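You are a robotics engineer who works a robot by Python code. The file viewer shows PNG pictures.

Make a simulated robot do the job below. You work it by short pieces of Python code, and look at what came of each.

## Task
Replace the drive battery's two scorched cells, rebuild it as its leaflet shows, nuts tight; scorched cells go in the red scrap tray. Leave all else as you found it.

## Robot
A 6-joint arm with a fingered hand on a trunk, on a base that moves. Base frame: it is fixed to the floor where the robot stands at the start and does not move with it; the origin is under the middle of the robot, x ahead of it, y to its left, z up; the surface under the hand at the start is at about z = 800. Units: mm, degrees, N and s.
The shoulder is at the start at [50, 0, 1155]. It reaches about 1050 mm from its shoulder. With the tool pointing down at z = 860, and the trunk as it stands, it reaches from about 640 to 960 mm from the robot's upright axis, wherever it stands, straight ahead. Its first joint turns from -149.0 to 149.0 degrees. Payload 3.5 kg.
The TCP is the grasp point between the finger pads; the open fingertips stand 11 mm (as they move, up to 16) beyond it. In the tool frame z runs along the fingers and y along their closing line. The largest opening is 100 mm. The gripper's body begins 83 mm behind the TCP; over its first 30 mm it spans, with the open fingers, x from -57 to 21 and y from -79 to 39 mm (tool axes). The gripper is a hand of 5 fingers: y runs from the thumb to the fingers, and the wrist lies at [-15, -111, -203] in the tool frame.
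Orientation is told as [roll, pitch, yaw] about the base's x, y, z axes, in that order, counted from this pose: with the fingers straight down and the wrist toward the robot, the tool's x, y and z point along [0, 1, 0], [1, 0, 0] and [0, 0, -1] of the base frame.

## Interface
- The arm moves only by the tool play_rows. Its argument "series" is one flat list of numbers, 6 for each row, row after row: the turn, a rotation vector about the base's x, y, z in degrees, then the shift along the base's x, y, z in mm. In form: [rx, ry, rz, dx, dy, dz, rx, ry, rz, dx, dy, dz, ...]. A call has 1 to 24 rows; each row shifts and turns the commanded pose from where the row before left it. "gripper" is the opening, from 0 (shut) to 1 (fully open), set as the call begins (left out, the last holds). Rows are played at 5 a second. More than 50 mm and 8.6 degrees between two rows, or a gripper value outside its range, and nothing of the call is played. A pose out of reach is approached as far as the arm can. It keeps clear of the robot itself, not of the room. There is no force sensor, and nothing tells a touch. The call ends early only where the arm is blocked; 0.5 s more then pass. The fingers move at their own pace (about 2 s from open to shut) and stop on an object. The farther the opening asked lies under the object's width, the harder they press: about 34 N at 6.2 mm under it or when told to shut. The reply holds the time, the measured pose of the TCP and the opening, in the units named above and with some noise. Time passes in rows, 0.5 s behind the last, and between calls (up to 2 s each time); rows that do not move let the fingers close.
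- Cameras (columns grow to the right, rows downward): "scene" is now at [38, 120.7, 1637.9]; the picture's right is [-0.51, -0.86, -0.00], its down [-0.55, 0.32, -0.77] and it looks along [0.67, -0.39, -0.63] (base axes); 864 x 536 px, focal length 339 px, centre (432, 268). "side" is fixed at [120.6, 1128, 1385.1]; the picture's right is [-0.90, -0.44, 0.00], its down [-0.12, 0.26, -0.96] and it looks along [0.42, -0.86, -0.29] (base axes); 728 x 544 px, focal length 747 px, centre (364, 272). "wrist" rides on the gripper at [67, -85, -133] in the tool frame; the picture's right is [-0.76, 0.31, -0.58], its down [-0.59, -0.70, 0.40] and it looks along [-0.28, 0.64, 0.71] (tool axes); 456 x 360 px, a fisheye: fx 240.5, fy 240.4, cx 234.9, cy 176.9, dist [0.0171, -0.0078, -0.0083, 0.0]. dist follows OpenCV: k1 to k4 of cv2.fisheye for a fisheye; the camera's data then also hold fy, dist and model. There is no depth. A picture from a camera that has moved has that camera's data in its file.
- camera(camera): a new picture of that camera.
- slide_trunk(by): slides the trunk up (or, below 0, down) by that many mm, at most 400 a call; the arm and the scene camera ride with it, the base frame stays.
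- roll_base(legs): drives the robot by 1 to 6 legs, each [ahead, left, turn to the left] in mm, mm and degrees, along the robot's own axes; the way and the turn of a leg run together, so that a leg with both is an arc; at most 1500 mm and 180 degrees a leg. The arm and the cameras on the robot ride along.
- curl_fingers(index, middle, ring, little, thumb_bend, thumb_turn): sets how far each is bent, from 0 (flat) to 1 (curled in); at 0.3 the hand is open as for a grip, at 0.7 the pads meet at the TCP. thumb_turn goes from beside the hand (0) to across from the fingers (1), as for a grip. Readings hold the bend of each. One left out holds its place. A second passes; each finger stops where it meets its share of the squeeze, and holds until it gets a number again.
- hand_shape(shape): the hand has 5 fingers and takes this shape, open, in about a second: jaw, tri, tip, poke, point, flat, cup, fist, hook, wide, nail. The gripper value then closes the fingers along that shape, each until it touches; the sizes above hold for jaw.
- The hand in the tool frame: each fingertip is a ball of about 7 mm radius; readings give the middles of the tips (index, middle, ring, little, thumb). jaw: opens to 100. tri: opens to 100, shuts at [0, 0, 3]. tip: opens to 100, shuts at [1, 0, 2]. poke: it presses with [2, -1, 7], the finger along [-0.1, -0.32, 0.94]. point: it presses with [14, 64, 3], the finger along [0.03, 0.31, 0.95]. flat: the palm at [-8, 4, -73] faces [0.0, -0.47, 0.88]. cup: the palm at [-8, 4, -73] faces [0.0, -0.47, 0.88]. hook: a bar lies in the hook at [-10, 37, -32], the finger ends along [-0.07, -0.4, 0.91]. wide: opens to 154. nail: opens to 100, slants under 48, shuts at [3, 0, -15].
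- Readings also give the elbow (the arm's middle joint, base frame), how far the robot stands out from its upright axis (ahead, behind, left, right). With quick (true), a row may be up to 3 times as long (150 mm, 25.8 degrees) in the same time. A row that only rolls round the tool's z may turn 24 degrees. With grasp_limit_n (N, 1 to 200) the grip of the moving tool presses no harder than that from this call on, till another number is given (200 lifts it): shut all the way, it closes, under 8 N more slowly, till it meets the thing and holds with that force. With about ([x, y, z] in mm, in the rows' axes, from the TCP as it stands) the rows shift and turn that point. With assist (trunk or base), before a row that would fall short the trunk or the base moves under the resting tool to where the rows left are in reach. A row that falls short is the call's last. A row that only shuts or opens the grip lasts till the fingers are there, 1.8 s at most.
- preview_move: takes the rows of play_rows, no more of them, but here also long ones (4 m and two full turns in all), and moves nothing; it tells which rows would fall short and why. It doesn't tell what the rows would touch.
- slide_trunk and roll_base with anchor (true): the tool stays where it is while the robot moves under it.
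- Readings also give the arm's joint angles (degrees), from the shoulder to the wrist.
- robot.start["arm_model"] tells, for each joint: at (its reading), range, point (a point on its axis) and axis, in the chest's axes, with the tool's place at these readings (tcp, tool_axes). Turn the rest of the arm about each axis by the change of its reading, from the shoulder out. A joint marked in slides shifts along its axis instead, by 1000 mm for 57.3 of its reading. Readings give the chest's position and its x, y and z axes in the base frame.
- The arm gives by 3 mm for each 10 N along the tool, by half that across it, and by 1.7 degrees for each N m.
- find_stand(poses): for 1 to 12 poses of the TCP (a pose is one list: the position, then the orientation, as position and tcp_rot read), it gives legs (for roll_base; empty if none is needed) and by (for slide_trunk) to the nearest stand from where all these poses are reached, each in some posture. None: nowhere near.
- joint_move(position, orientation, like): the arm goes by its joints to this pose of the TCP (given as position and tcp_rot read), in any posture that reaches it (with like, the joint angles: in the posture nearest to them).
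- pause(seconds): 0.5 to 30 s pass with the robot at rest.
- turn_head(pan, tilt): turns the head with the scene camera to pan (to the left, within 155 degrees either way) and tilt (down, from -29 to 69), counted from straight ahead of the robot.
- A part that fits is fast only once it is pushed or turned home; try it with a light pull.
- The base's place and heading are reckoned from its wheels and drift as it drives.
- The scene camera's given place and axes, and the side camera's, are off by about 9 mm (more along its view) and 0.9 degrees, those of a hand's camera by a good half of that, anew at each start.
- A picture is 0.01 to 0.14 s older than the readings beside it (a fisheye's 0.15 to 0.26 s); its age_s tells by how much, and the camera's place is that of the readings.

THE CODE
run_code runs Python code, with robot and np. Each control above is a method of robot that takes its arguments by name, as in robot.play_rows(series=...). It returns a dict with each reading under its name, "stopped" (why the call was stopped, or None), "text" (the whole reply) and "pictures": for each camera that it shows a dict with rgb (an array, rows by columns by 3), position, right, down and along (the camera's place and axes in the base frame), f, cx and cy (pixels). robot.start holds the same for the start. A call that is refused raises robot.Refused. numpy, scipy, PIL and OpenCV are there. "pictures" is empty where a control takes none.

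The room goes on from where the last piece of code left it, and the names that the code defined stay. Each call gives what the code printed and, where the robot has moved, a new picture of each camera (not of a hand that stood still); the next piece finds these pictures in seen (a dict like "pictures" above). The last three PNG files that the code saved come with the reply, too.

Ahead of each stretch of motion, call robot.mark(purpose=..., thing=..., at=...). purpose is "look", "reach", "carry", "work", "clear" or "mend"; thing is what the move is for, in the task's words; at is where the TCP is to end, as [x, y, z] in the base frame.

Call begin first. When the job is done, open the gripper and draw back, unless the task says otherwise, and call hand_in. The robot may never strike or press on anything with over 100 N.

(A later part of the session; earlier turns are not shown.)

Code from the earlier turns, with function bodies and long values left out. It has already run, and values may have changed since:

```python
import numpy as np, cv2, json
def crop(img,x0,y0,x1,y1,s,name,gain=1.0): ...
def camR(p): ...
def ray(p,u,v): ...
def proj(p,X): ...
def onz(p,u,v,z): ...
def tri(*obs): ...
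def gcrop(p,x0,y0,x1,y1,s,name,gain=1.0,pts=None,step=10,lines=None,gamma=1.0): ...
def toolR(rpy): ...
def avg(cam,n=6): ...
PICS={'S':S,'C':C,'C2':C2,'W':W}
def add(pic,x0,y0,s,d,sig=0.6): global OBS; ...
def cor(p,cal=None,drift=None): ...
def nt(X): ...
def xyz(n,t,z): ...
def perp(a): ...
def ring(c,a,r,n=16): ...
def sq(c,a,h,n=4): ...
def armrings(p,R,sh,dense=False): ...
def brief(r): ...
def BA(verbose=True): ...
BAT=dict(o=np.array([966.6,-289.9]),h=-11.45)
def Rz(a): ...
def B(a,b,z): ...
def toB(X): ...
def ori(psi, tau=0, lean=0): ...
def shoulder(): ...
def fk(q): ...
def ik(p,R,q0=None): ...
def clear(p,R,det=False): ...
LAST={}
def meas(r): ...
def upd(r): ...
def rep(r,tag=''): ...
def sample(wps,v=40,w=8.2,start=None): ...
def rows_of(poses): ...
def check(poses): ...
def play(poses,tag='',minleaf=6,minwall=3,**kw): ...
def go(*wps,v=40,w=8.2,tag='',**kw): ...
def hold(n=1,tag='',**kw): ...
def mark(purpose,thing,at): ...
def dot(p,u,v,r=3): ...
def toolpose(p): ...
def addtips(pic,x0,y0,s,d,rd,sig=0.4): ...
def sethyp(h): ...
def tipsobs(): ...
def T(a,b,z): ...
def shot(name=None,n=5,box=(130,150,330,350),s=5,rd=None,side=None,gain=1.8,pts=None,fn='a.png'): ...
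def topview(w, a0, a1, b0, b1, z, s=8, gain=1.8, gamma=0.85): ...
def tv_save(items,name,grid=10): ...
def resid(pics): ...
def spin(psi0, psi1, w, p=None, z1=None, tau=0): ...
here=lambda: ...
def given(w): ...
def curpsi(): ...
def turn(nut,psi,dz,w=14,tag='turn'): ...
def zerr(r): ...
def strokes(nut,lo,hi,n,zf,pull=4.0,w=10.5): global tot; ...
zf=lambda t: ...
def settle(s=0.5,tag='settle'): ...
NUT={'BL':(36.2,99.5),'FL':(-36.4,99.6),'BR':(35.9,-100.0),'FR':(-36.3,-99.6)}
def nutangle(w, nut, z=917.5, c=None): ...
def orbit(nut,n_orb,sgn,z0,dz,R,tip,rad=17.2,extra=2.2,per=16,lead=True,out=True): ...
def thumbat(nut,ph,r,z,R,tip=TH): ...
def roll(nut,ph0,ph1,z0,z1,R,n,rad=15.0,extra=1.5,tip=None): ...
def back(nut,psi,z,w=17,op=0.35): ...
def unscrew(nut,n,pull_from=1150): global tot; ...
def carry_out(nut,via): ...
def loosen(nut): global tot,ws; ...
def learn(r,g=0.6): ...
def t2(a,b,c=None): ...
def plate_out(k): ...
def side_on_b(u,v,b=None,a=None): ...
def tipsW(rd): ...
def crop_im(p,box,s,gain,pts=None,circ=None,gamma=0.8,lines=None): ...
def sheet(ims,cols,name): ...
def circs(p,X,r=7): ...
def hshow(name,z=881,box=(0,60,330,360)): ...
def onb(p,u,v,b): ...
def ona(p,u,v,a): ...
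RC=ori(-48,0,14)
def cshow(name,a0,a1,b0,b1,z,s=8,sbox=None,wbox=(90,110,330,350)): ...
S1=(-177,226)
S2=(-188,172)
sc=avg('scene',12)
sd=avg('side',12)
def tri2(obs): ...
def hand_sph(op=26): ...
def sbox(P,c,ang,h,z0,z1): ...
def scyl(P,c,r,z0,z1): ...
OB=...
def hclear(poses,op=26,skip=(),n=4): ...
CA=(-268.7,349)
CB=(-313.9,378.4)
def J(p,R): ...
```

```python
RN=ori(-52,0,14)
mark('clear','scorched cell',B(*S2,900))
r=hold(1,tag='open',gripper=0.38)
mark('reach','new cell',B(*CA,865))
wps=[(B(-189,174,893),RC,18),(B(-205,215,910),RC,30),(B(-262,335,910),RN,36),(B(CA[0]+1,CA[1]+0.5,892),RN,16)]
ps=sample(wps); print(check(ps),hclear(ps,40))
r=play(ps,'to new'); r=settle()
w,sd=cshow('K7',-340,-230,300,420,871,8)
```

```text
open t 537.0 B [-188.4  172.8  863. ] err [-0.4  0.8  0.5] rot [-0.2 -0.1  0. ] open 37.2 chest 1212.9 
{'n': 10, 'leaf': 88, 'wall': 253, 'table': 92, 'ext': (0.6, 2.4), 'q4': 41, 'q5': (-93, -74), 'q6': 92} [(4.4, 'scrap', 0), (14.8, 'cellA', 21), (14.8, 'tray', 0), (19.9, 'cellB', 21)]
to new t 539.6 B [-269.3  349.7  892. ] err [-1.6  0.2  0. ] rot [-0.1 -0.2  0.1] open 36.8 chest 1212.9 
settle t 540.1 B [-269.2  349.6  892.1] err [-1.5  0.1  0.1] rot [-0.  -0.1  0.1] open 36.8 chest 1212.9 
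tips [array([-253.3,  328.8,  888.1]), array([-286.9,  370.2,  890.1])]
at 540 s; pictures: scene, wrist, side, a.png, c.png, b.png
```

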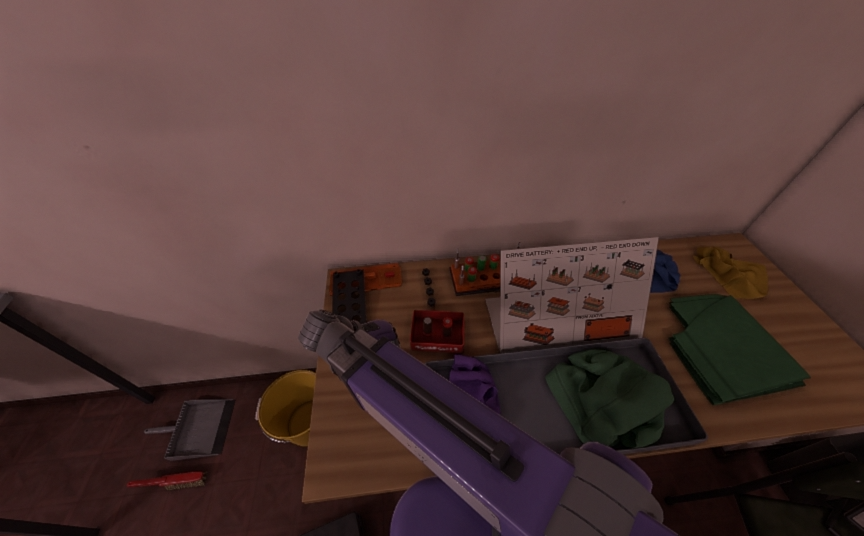

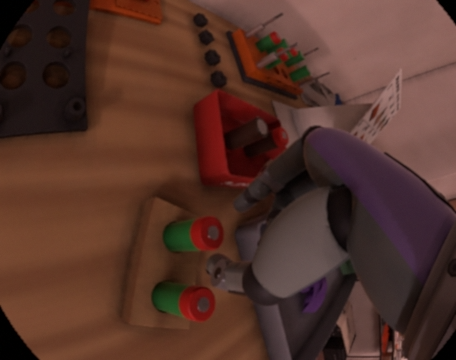

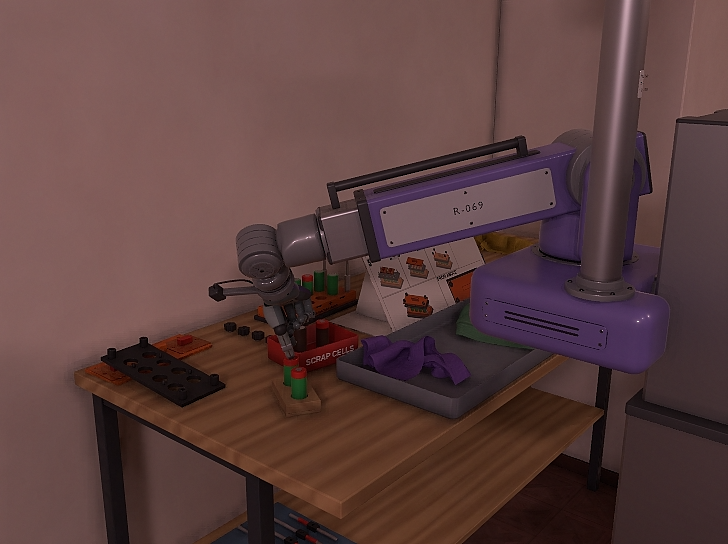

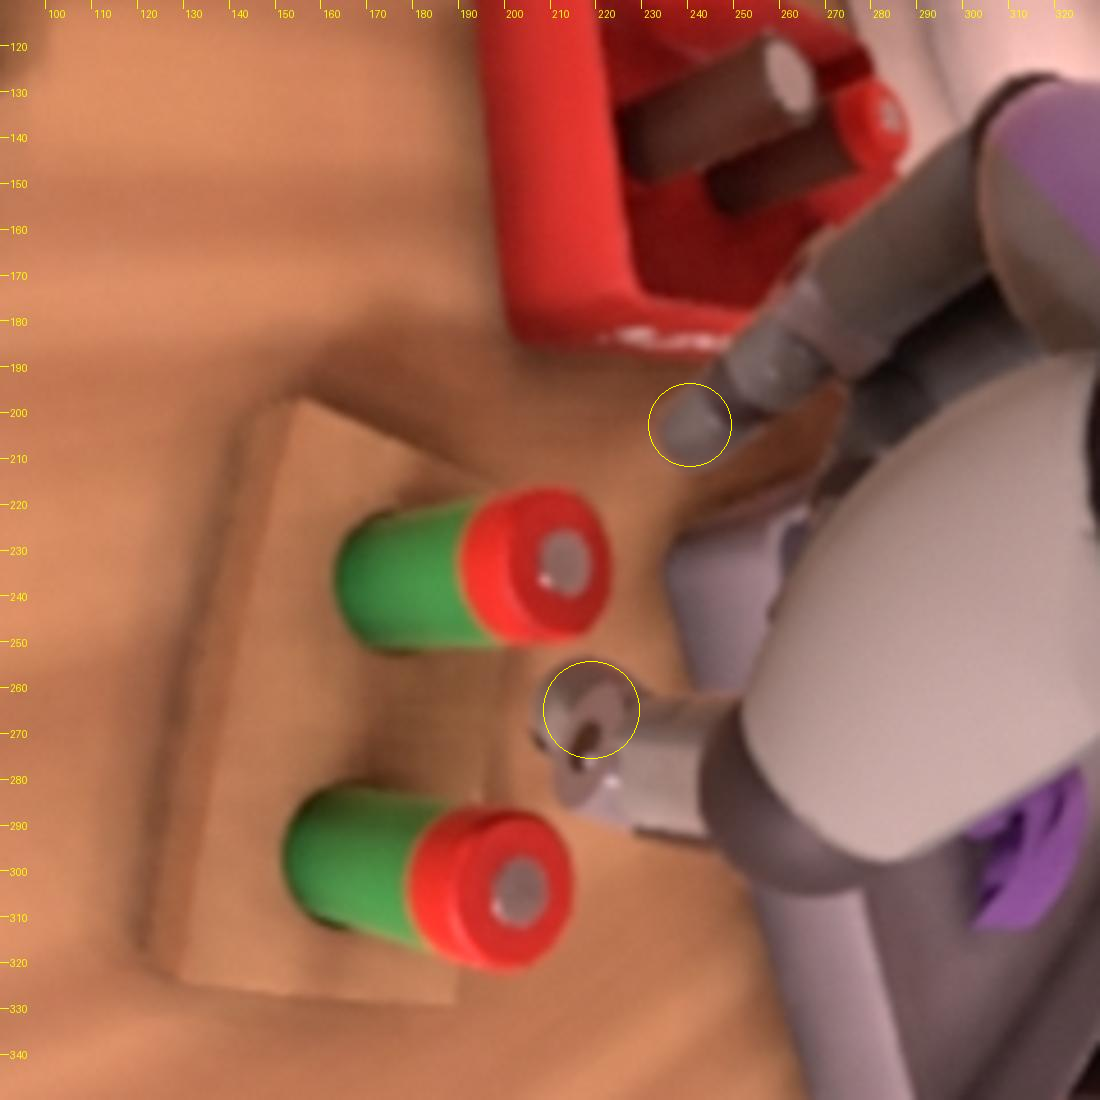

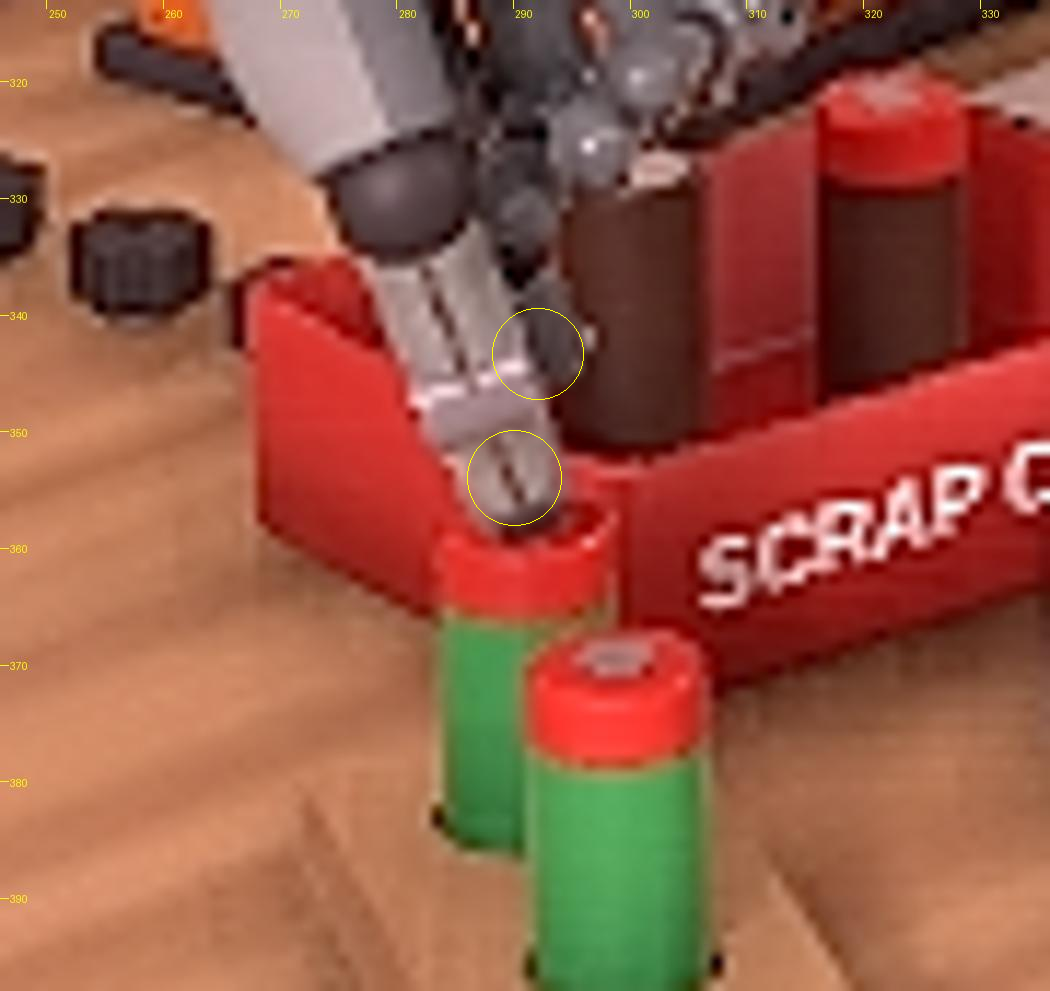

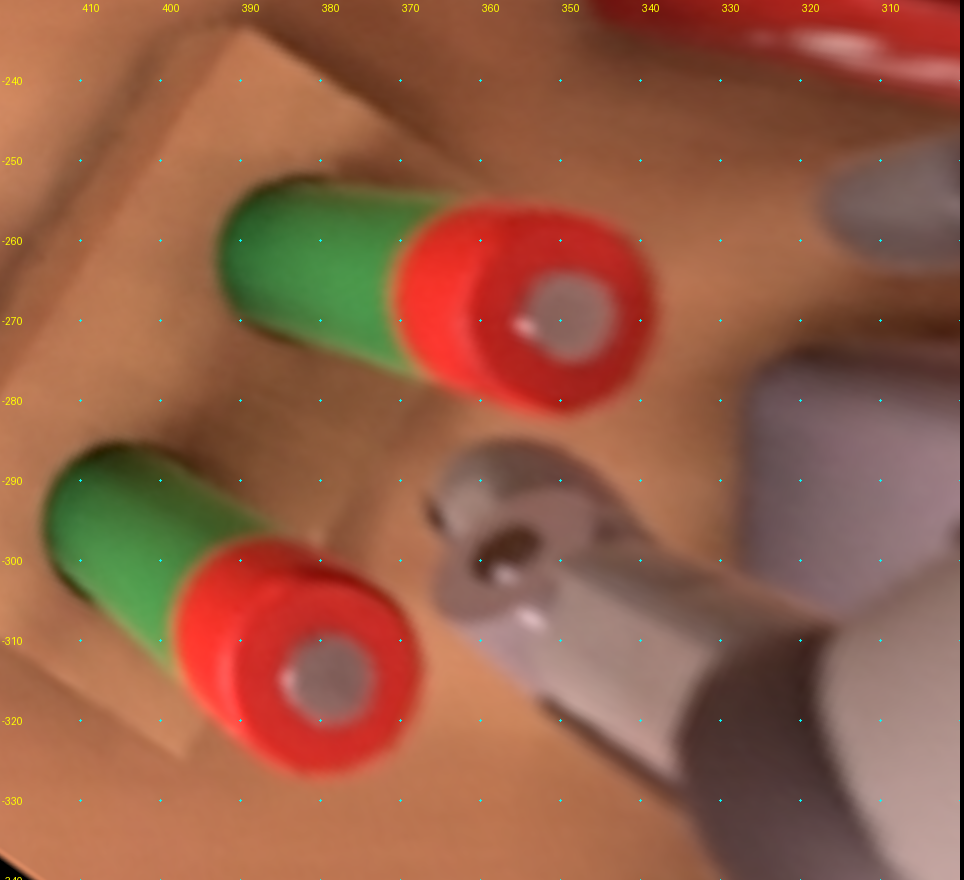

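```python
r=go((B(-267.6,349.6,864.3),RN),v=10,tag='down')
r=hold(1,tag='pinch',gripper=0.15,grasp_limit_n=12); print(r['fingertips'])
tp=np.array(r['fingertips']); assert 31<tp[0,1]-tp[4,1]<39
w=shot('K8',box=None)
mark('carry','new cell',B(-20.5,-21.5,874))
wps=[(B(-267.8,349.6,886),RN,8),(B(-262,343,915),RN,22),(B(-215,285,950),RN,36),(B(-78,72,958),RN,42),(B(-26,-10,956),RN,30),(B(-20.3,-21.5,935),RN,18),(B(-20.3,-21.5,899),RN,13)]
ps=sample(wps); print(check(ps),hclear(ps[4:],26,('cF2','cF3','cellA')))
r=play(ps,'to pocket'); r=settle(); print(r['fingertips'])
w,sd=cshow('K9',-60,30,-60,50,834,9)
```

```text
down t 541.1 B [-268.   350.   863.8] err [-0.4  0.4 -0.5] rot [-0.  -0.1  0.1] open 36.8 chest 1212.9 
pinch t 542.4 B [-268.2  350.   863.9] err [-0.6  0.4 -0.4] rot [-0.  -0.1  0.1] open 19.4 chest 1212.9 
[[-0.4, 15.6, 3.2], [-9.3, -14.3, -37.5], [-22.9, -18.0, -46.0], [-32.0, -17.2, -53.5], [0.9, -18.8, 3.8]]
{'n': 21, 'leaf': 30, 'wall': 80, 'table': 90, 'ext': (2.0, 9.3), 'q4': 39, 'q5': (-93, -67), 'q6': 93} [(15.9, 'cF4', 0), (18.5, 'cB3', 0), (24.7, 'cB4', 0), (42.8, 'cB2', 21)]
to pocket t 547.3 B [-19.7 -22.1 897.8] err [ 0.6 -0.6 -1.2] rot [-0.1 -0.1  0.1] open 19.9 chest 1213.7 
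settle t 547.8 B [-19.7 -22.  897.7] err [ 0.6 -0.5 -1.3] rot [-0.  -0.1  0.1] open 20.1 chest 1213.7 
[[-0.4, 15.6, 3.2], [-8.2, -14.4, -48.8], [-23.0, -20.3, -54.9], [-31.1, -17.3, -63.9], [0.1, -19.0, 2.2]]
tips [array([-11. , -35. , 894.7]), array([-31.8,  -7.3, 895.5])]
at 548 s; pictures: scene, wrist, side, a.png, c.png, b.png
```

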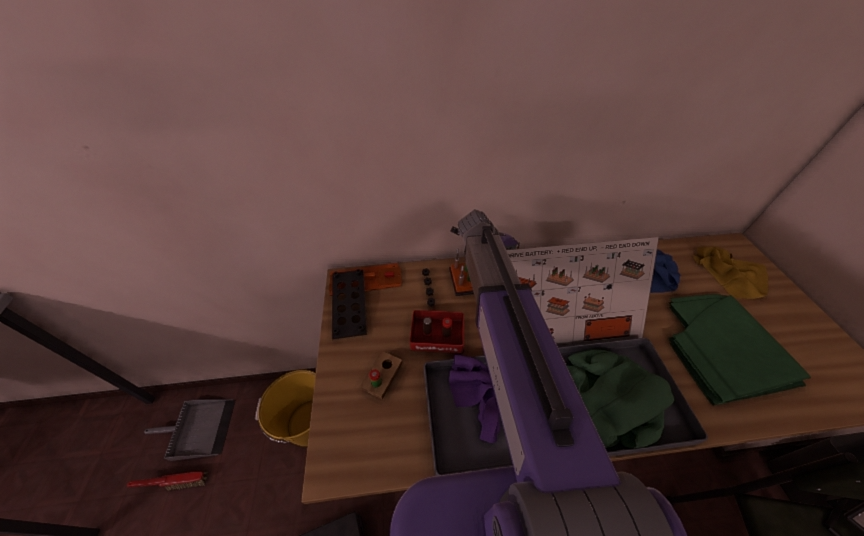

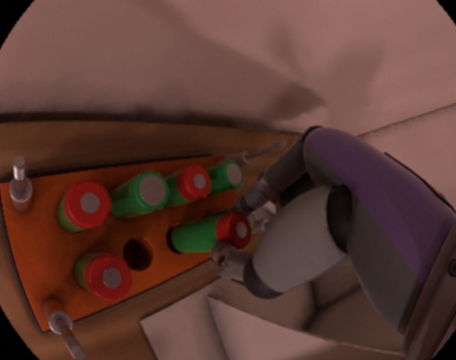

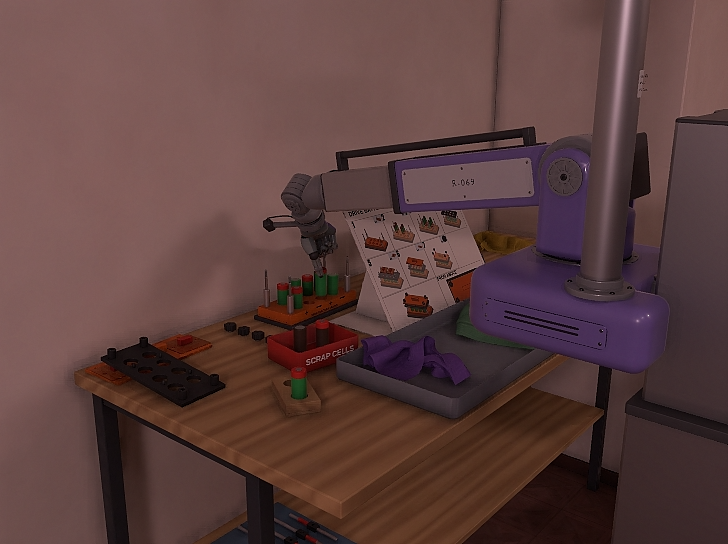

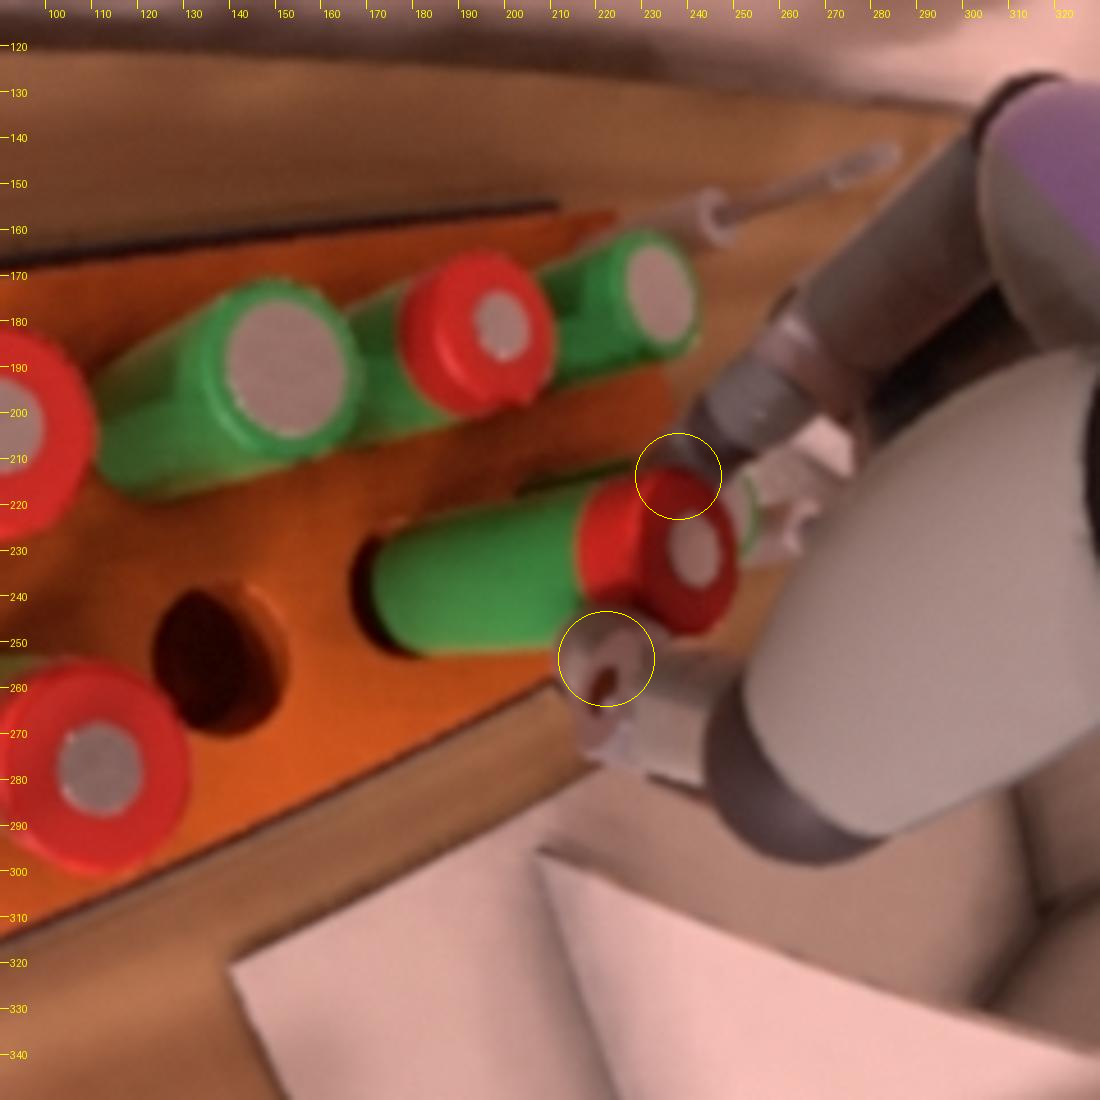

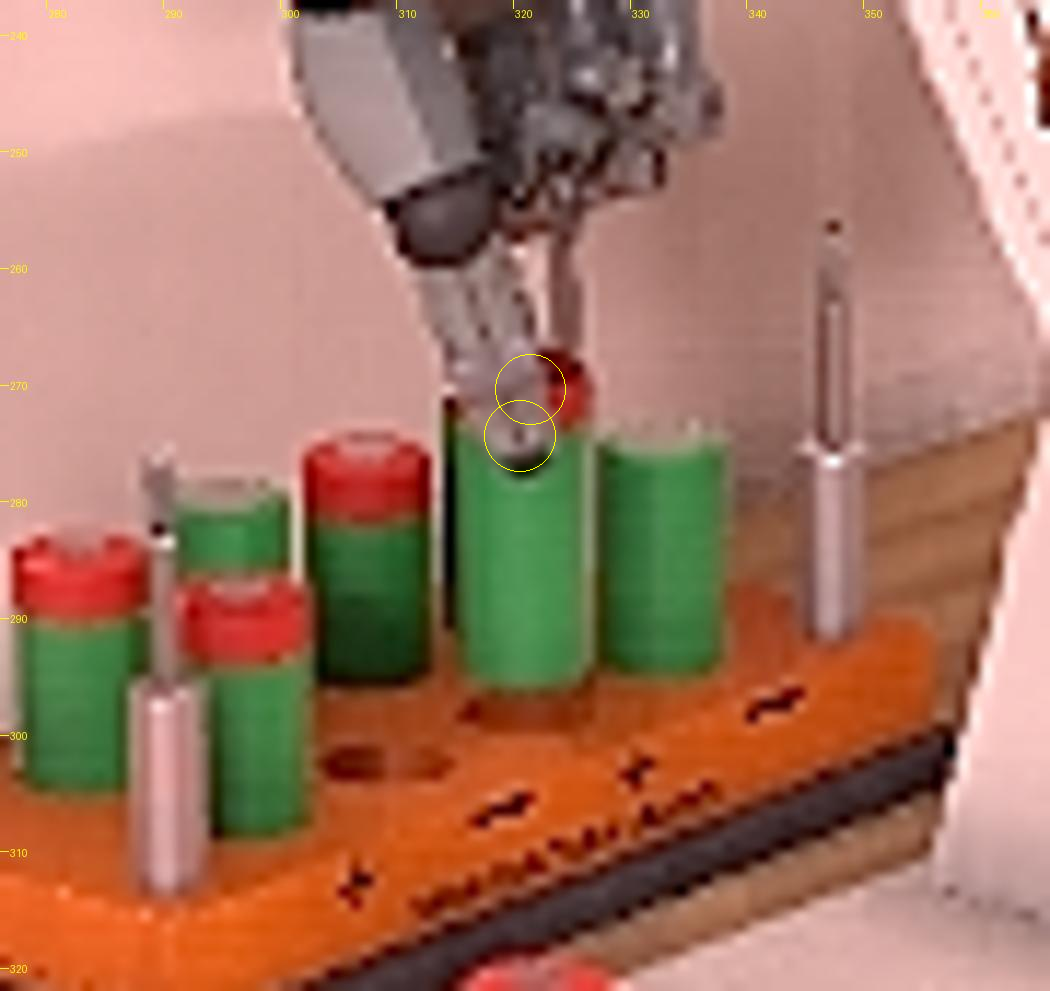

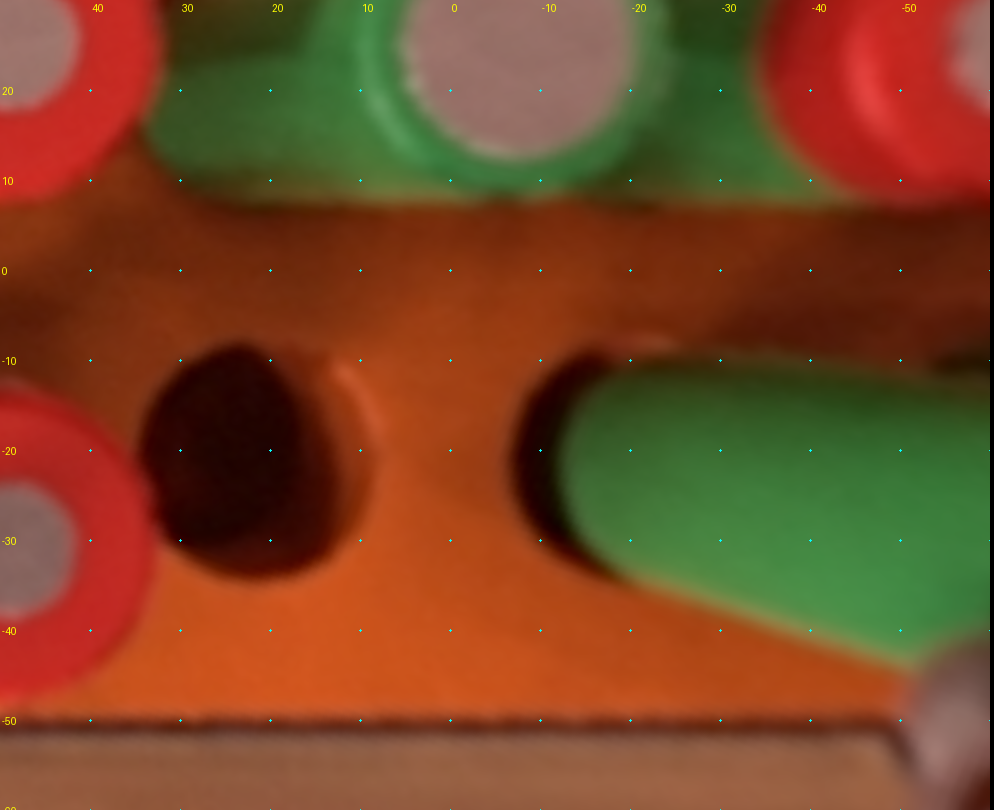

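```python
r=go((B(-20.5,-21.5,886),RN),v=2.6,tag='enter'); r=settle()
w,sd=cshow('K10',-60,30,-60,50,834,9)
sheet([crop_im(PICS[k],(150,180,270,290),4.6,2.2) for k in ('K9','K10')],2,'b.png')
```

```text
enter t 549.2 B [-21.1 -21.5 885.8] err [-0.6  0.  -0.2] rot [-0.1 -0.1  0.1] open 20.1 chest 1213.7 
settle t 549.7 B [-21.1 -21.5 886.1] err [-0.6  0.   0.1] rot [-0.  -0.1  0.1] open 20.1 chest 1213.7 
tips [array([-12.4, -34.4, 883.1]), array([-33.2,  -6.8, 883.9])]
at 550 s; pictures: scene, wrist, side, a.png, c.png, b.png
```

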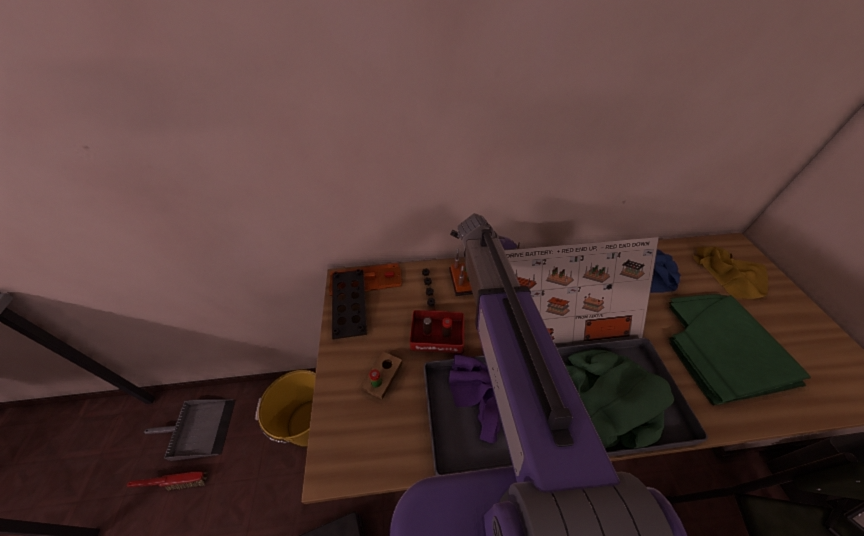

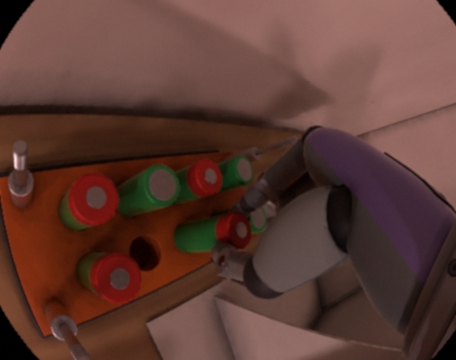

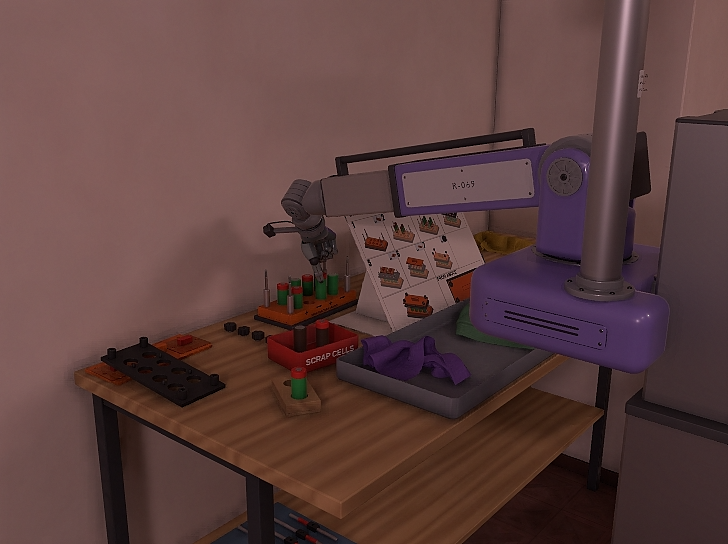

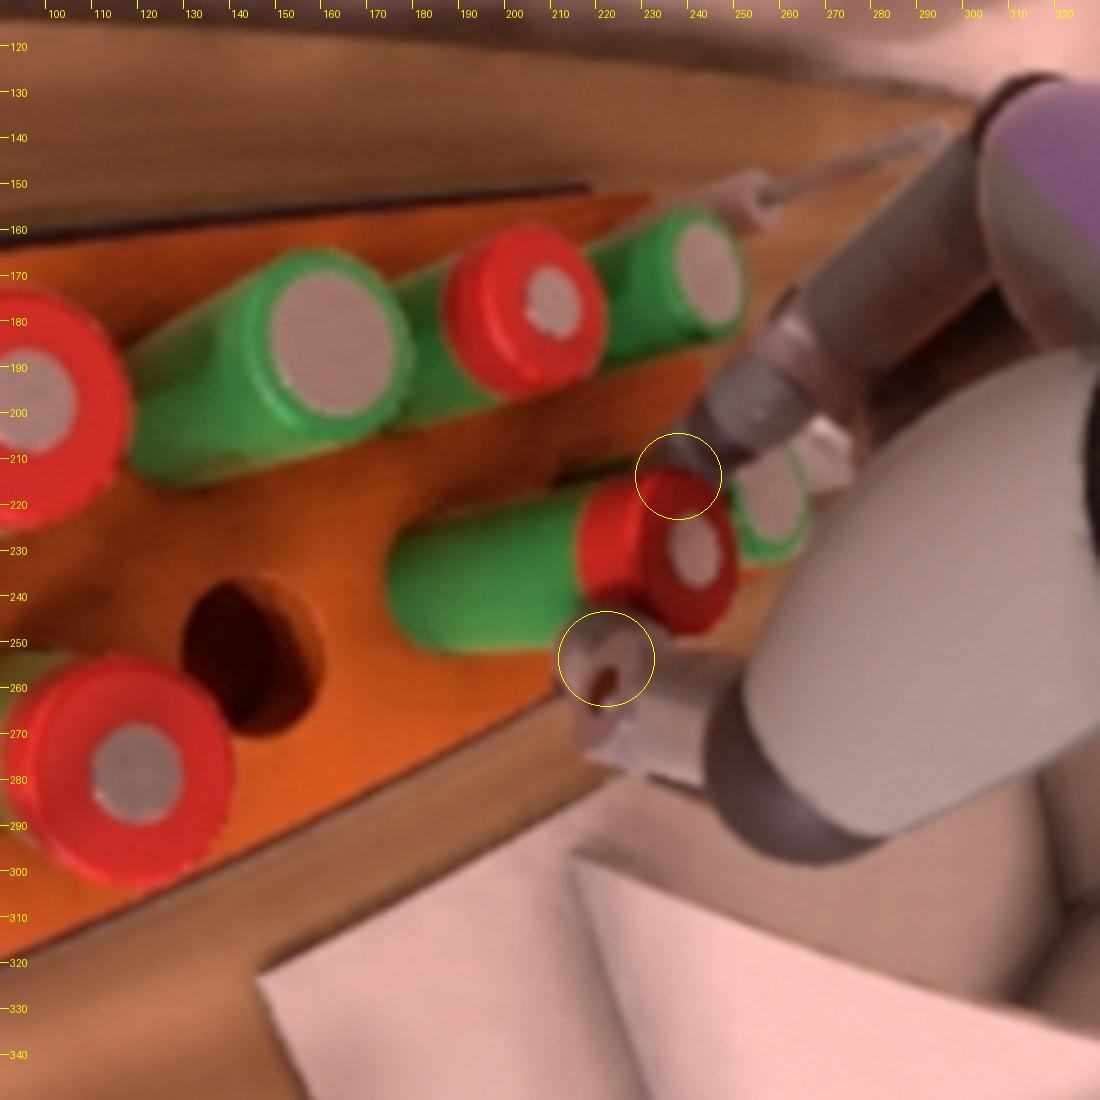

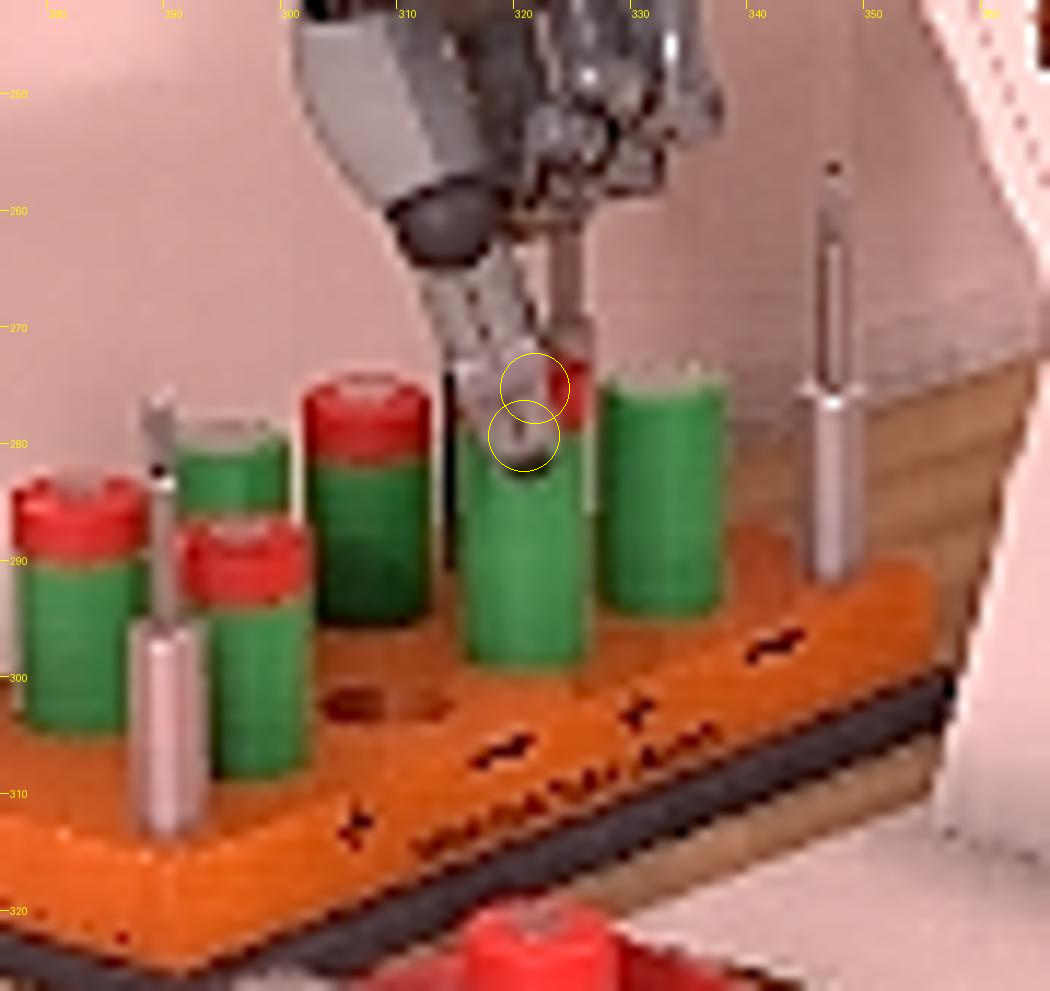

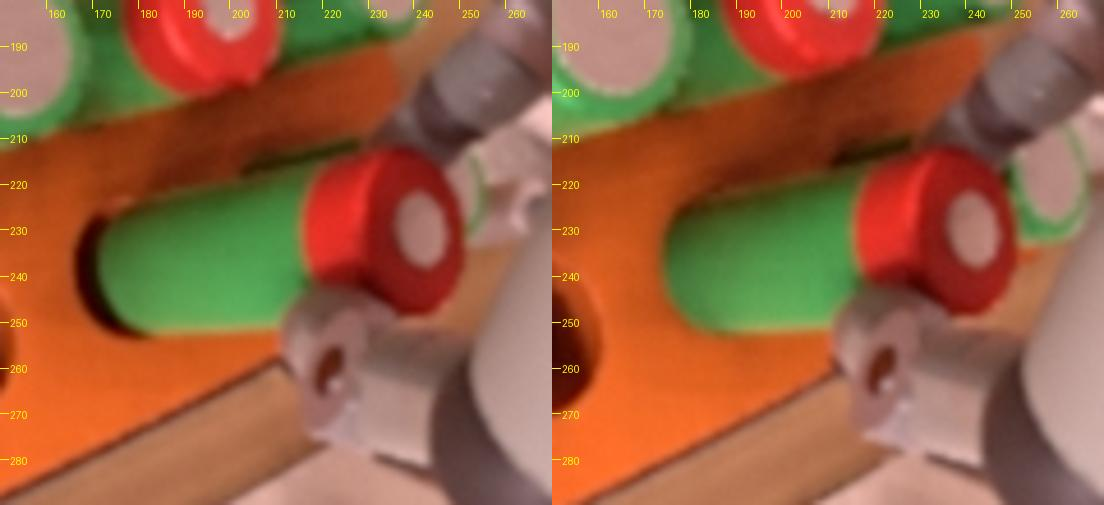

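```python
mark('work','new cell',B(-20.5,-21.5,872))
r=go((B(-20.5,-21.5,871.8),RN),v=3.5,tag='seat'); r=settle()
w,sd=cshow('K11',-60,50,-90,50,879,7)
```

```text
seat t 551.2 B [-19.3 -21.3 871.4] err [ 1.2  0.2 -0.4] rot [-0.1 -0.1  0.1] open 20.1 chest 1213.8 
settle t 551.7 B [-19.5 -21.2 871.3] err [ 1.   0.3 -0.5] rot [-0.  -0.1  0.1] open 20.1 chest 1213.7 
tips [array([-10.7, -34.2, 868.3]), array([-31.5,  -6.5, 869.1])]
at 552 s; pictures: scene, wrist, side, a.png, c.png, b.png
```

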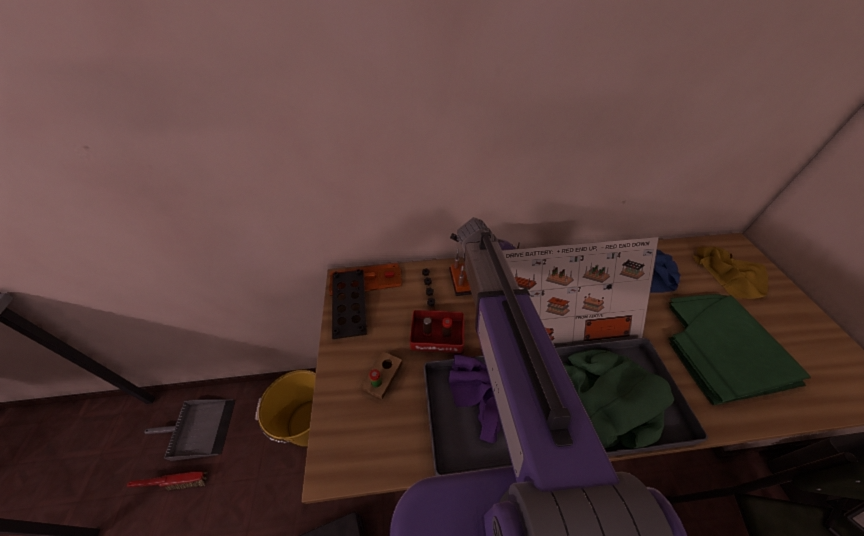

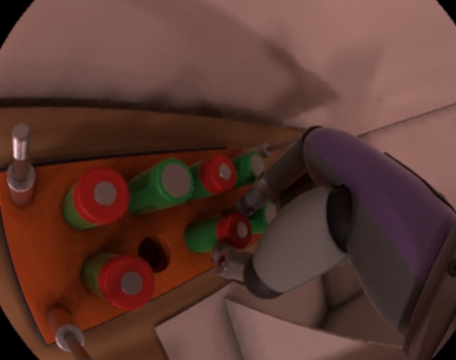

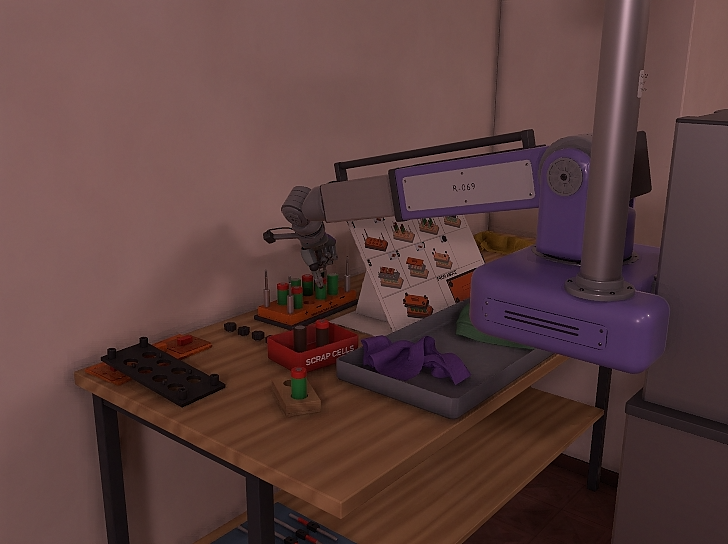

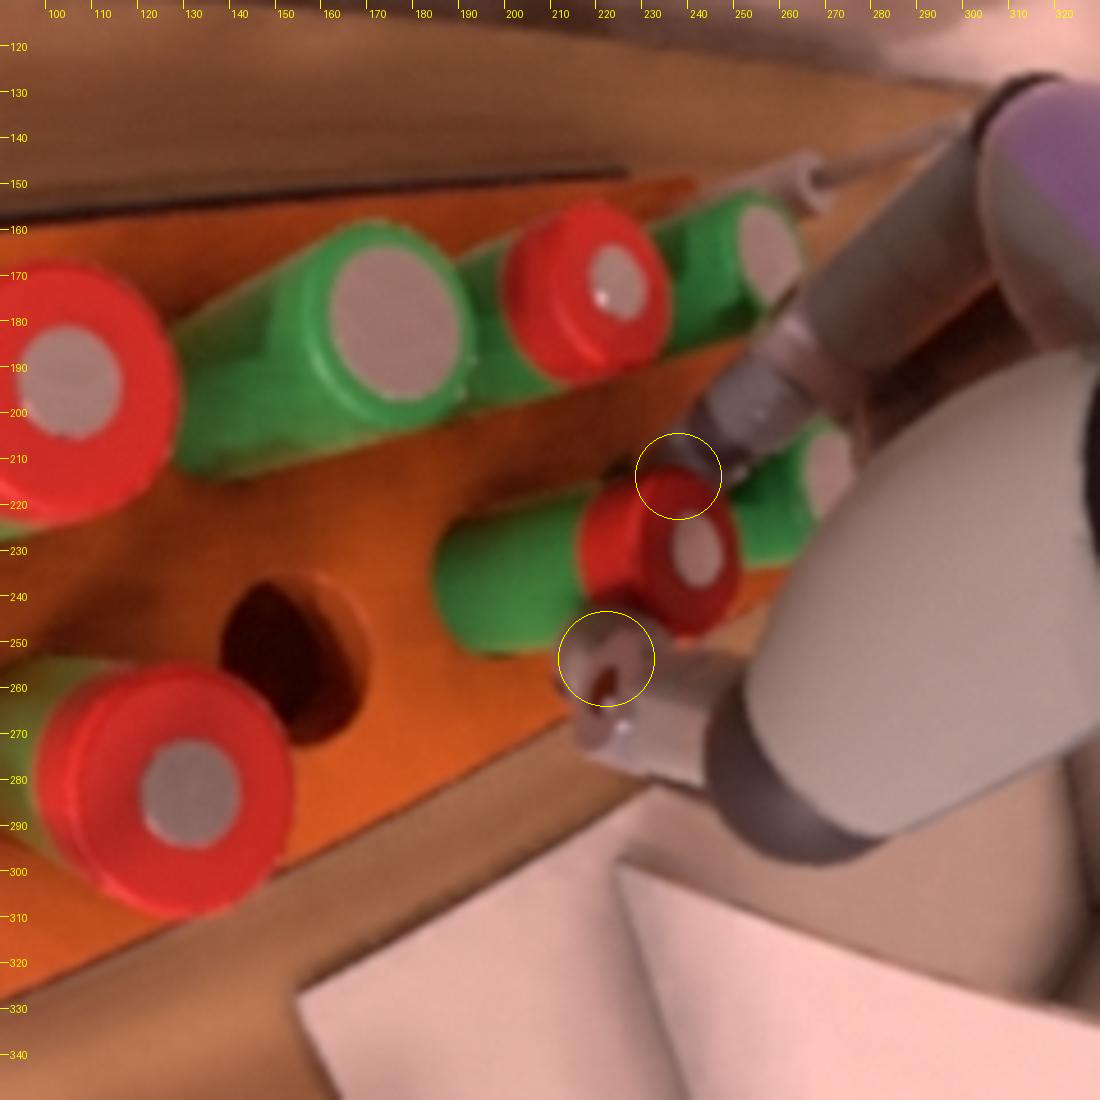

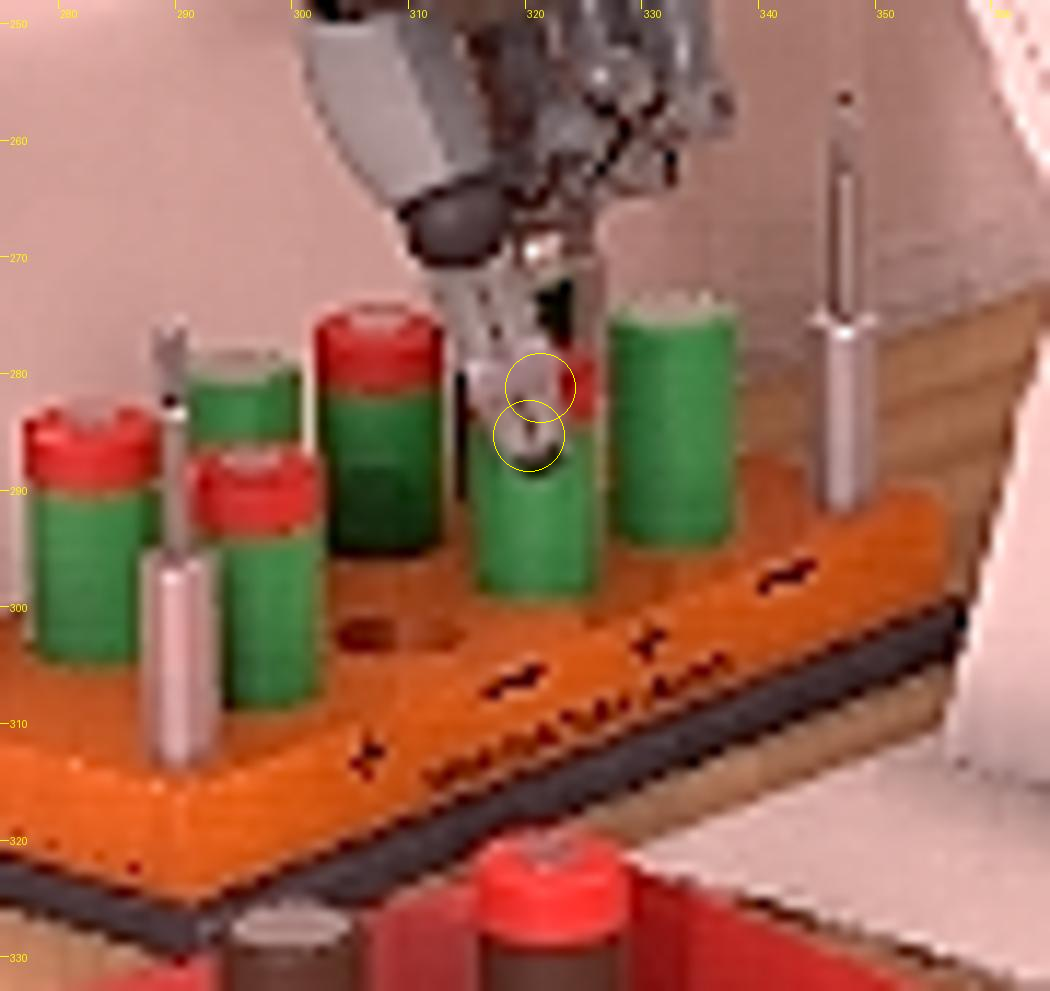

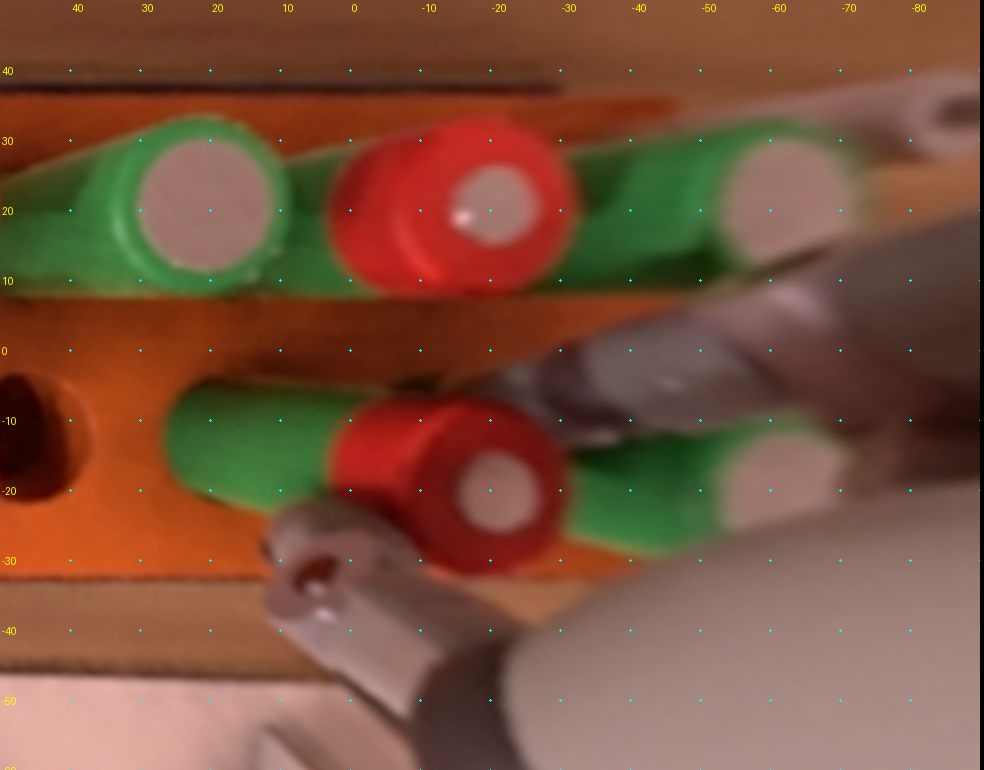

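```python
def ob_holder(P):
    c,s=np.cos(np.radians(6.2)),np.sin(np.radians(6.2)); d=P-[-44,454,814]
    Q=np.c_[d[:,0]*c+d[:,2]*s,d[:,1],-d[:,0]*s+d[:,2]*c]
    o=[sbox(Q,(0,0),0,(115,51),-14,7)]+[scyl(Q,(x,y),8,0,23) for x in(-100,100) for y in(-36,36)]+[scyl(Q,(x,y),3,0,14) for x in(-42,42) for y in(-28.5,28.5)]
    return np.min(o,0)
OB['holder']=ob_holder; OB['lid']=lambda P:np.minimum(sbox(P,(56,402),1,(51,116),800,809),sbox(P,(53,402),1,(13,98),800,823)); OB.pop('cellA')
PF=-8; uF=np.array([-np.sin(np.radians(PF)),np.cos(np.radians(PF))])
for sp in [(-65,285),(-65,295),(-72,300)]:
    s2=np.array(sp)+36*uF
    for nm,x in [('lay',(B(*sp,816),ori(PF,0,-30))),('pick',(B(*s2,816),ori(PF,0,47))),('stand',(B(*s2,855),ori(PF,0,-43)))]:
        print('   ',sp,nm,hclear([x],40,('cellB',),3),J(*x))
RF1=ori(PF,0,60)
wps=[(B(-20.8,-21,905),RN,18),(B(-40,15,940),RN,30),(B(-130,150,950),ori(-42,0,25),45),(B(-290,370,915),ori(-12,0,56),45),(B(-313.5,386,884),RF1,22)]
ps=sample(wps); print(check(ps),hclear(ps[3:],38,('cF2',)))
```

```text
(-65, 285) lay [(5.8, 'table', 21), (9.6, 'tray', 24), (14.1, 'nuts', 16)] (4.3, 34, -24, 0, 146, 112)
    (-65, 285) pick [(5.2, 'table', 0), (21.5, 'holder', 27), (25.5, 'lid', 3)] (12.0, -60, -75, 45, 136, 312)
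    (-65, 285) stand [(39.0, 'tray', 18), (45.2, 'table', 21), (53.7, 'lid', 0)] (4.1, 56, -26, -13, 143, 114)
    (-65, 295) lay [(5.8, 'table', 21), (14.3, 'tray', 24), (20.8, 'nuts', 16)] (4.3, 32, -24, 2, 146, 123)
    (-65, 295) pick [(5.2, 'table', 0), (21.1, 'holder', 27), (25.4, 'lid', 3)] (12.3, -60, -75, 45, 137, 316)
    (-65, 295) stand [(39.5, 'tray', 18), (45.2, 'table', 21), (53.6, 'lid', 0)] (4.2, 55, -25, -11, 143, 124)
    (-72, 300) lay [(5.8, 'table', 21), (13.8, 'tray', 24), (24.8, 'nuts', 16)] (4.0, 31, -23, 3, 153, 128)
    (-72, 300) pick [(5.2, 'table', 0), (19.9, 'holder', 27), (30.3, 'lid', 3)] (12.1, -60, -76, 45, 144, 320)
    (-72, 300) stand [(36.0, 'tray', 18), (45.2, 'table', 21), (56.6, 'scrap', 31)] (3.8, 55, -25, -11, 150, 129)
{'n': 17, 'leaf': 30, 'wall': 80, 'table': 82, 'ext': (3.3, 9.5), 'q4': 59, 'q5': (-101, -66), 'q6': 57} [(8.3, 'cellB', 0), (43.5, 'cF3', 0), (46.1, 'studFL', 0), (52.4, 'cB3', 0)]
at 552 s; pictures: none, as the robot has not moved
```

```python
mark('clear','new cell',B(-21,-21,905))
r=hold(1,tag='open',gripper=0.37)
mark('reach','new cell',B(-313.8,380.9,857.7))
r=play(ps,'to new 2'); r=settle()
w,sd=cshow('K12',-360,-260,330,440,871,8)
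crop_im(sd,(240,245,370,425),6,2.2,circ=circs(sd,tipsW(LAST)[[0,4]])).save('c.png')
crop_im(w,(90,110,330,350),4.6,1.8,circ=circs(w,tipsW(LAST)[[0,4]]),pts=proj(cor(w),np.array([B(*CB,871.5),B(*CB,856),B(*CB,822)]))).save('a.png')
```

```text
open t 553.4 B [-19.3 -20.9 871.2] err [ 1.2  0.6 -0.6] rot [-0.  -0.1  0.1] open 36.3 chest 1213.7 
to new 2 t 558.1 B [-312.9  386.   883.8] err [ 0.6  0.  -0.2] rot [-0.2 -0.4  0.1] open 36.5 chest 1214.8 
settle t 558.6 B [-314.7  388.   883.4] err [-1.2  2.  -0.6] rot [-0.2 -0.4  0.1] open 36.5 chest 1214.8 
tips [array([-289.4,  380.7,  882. ]), array([-341.8,  388.1,  882.1])]
at 559 s; pictures: scene, wrist, side, b.png, c.png, a.png
```

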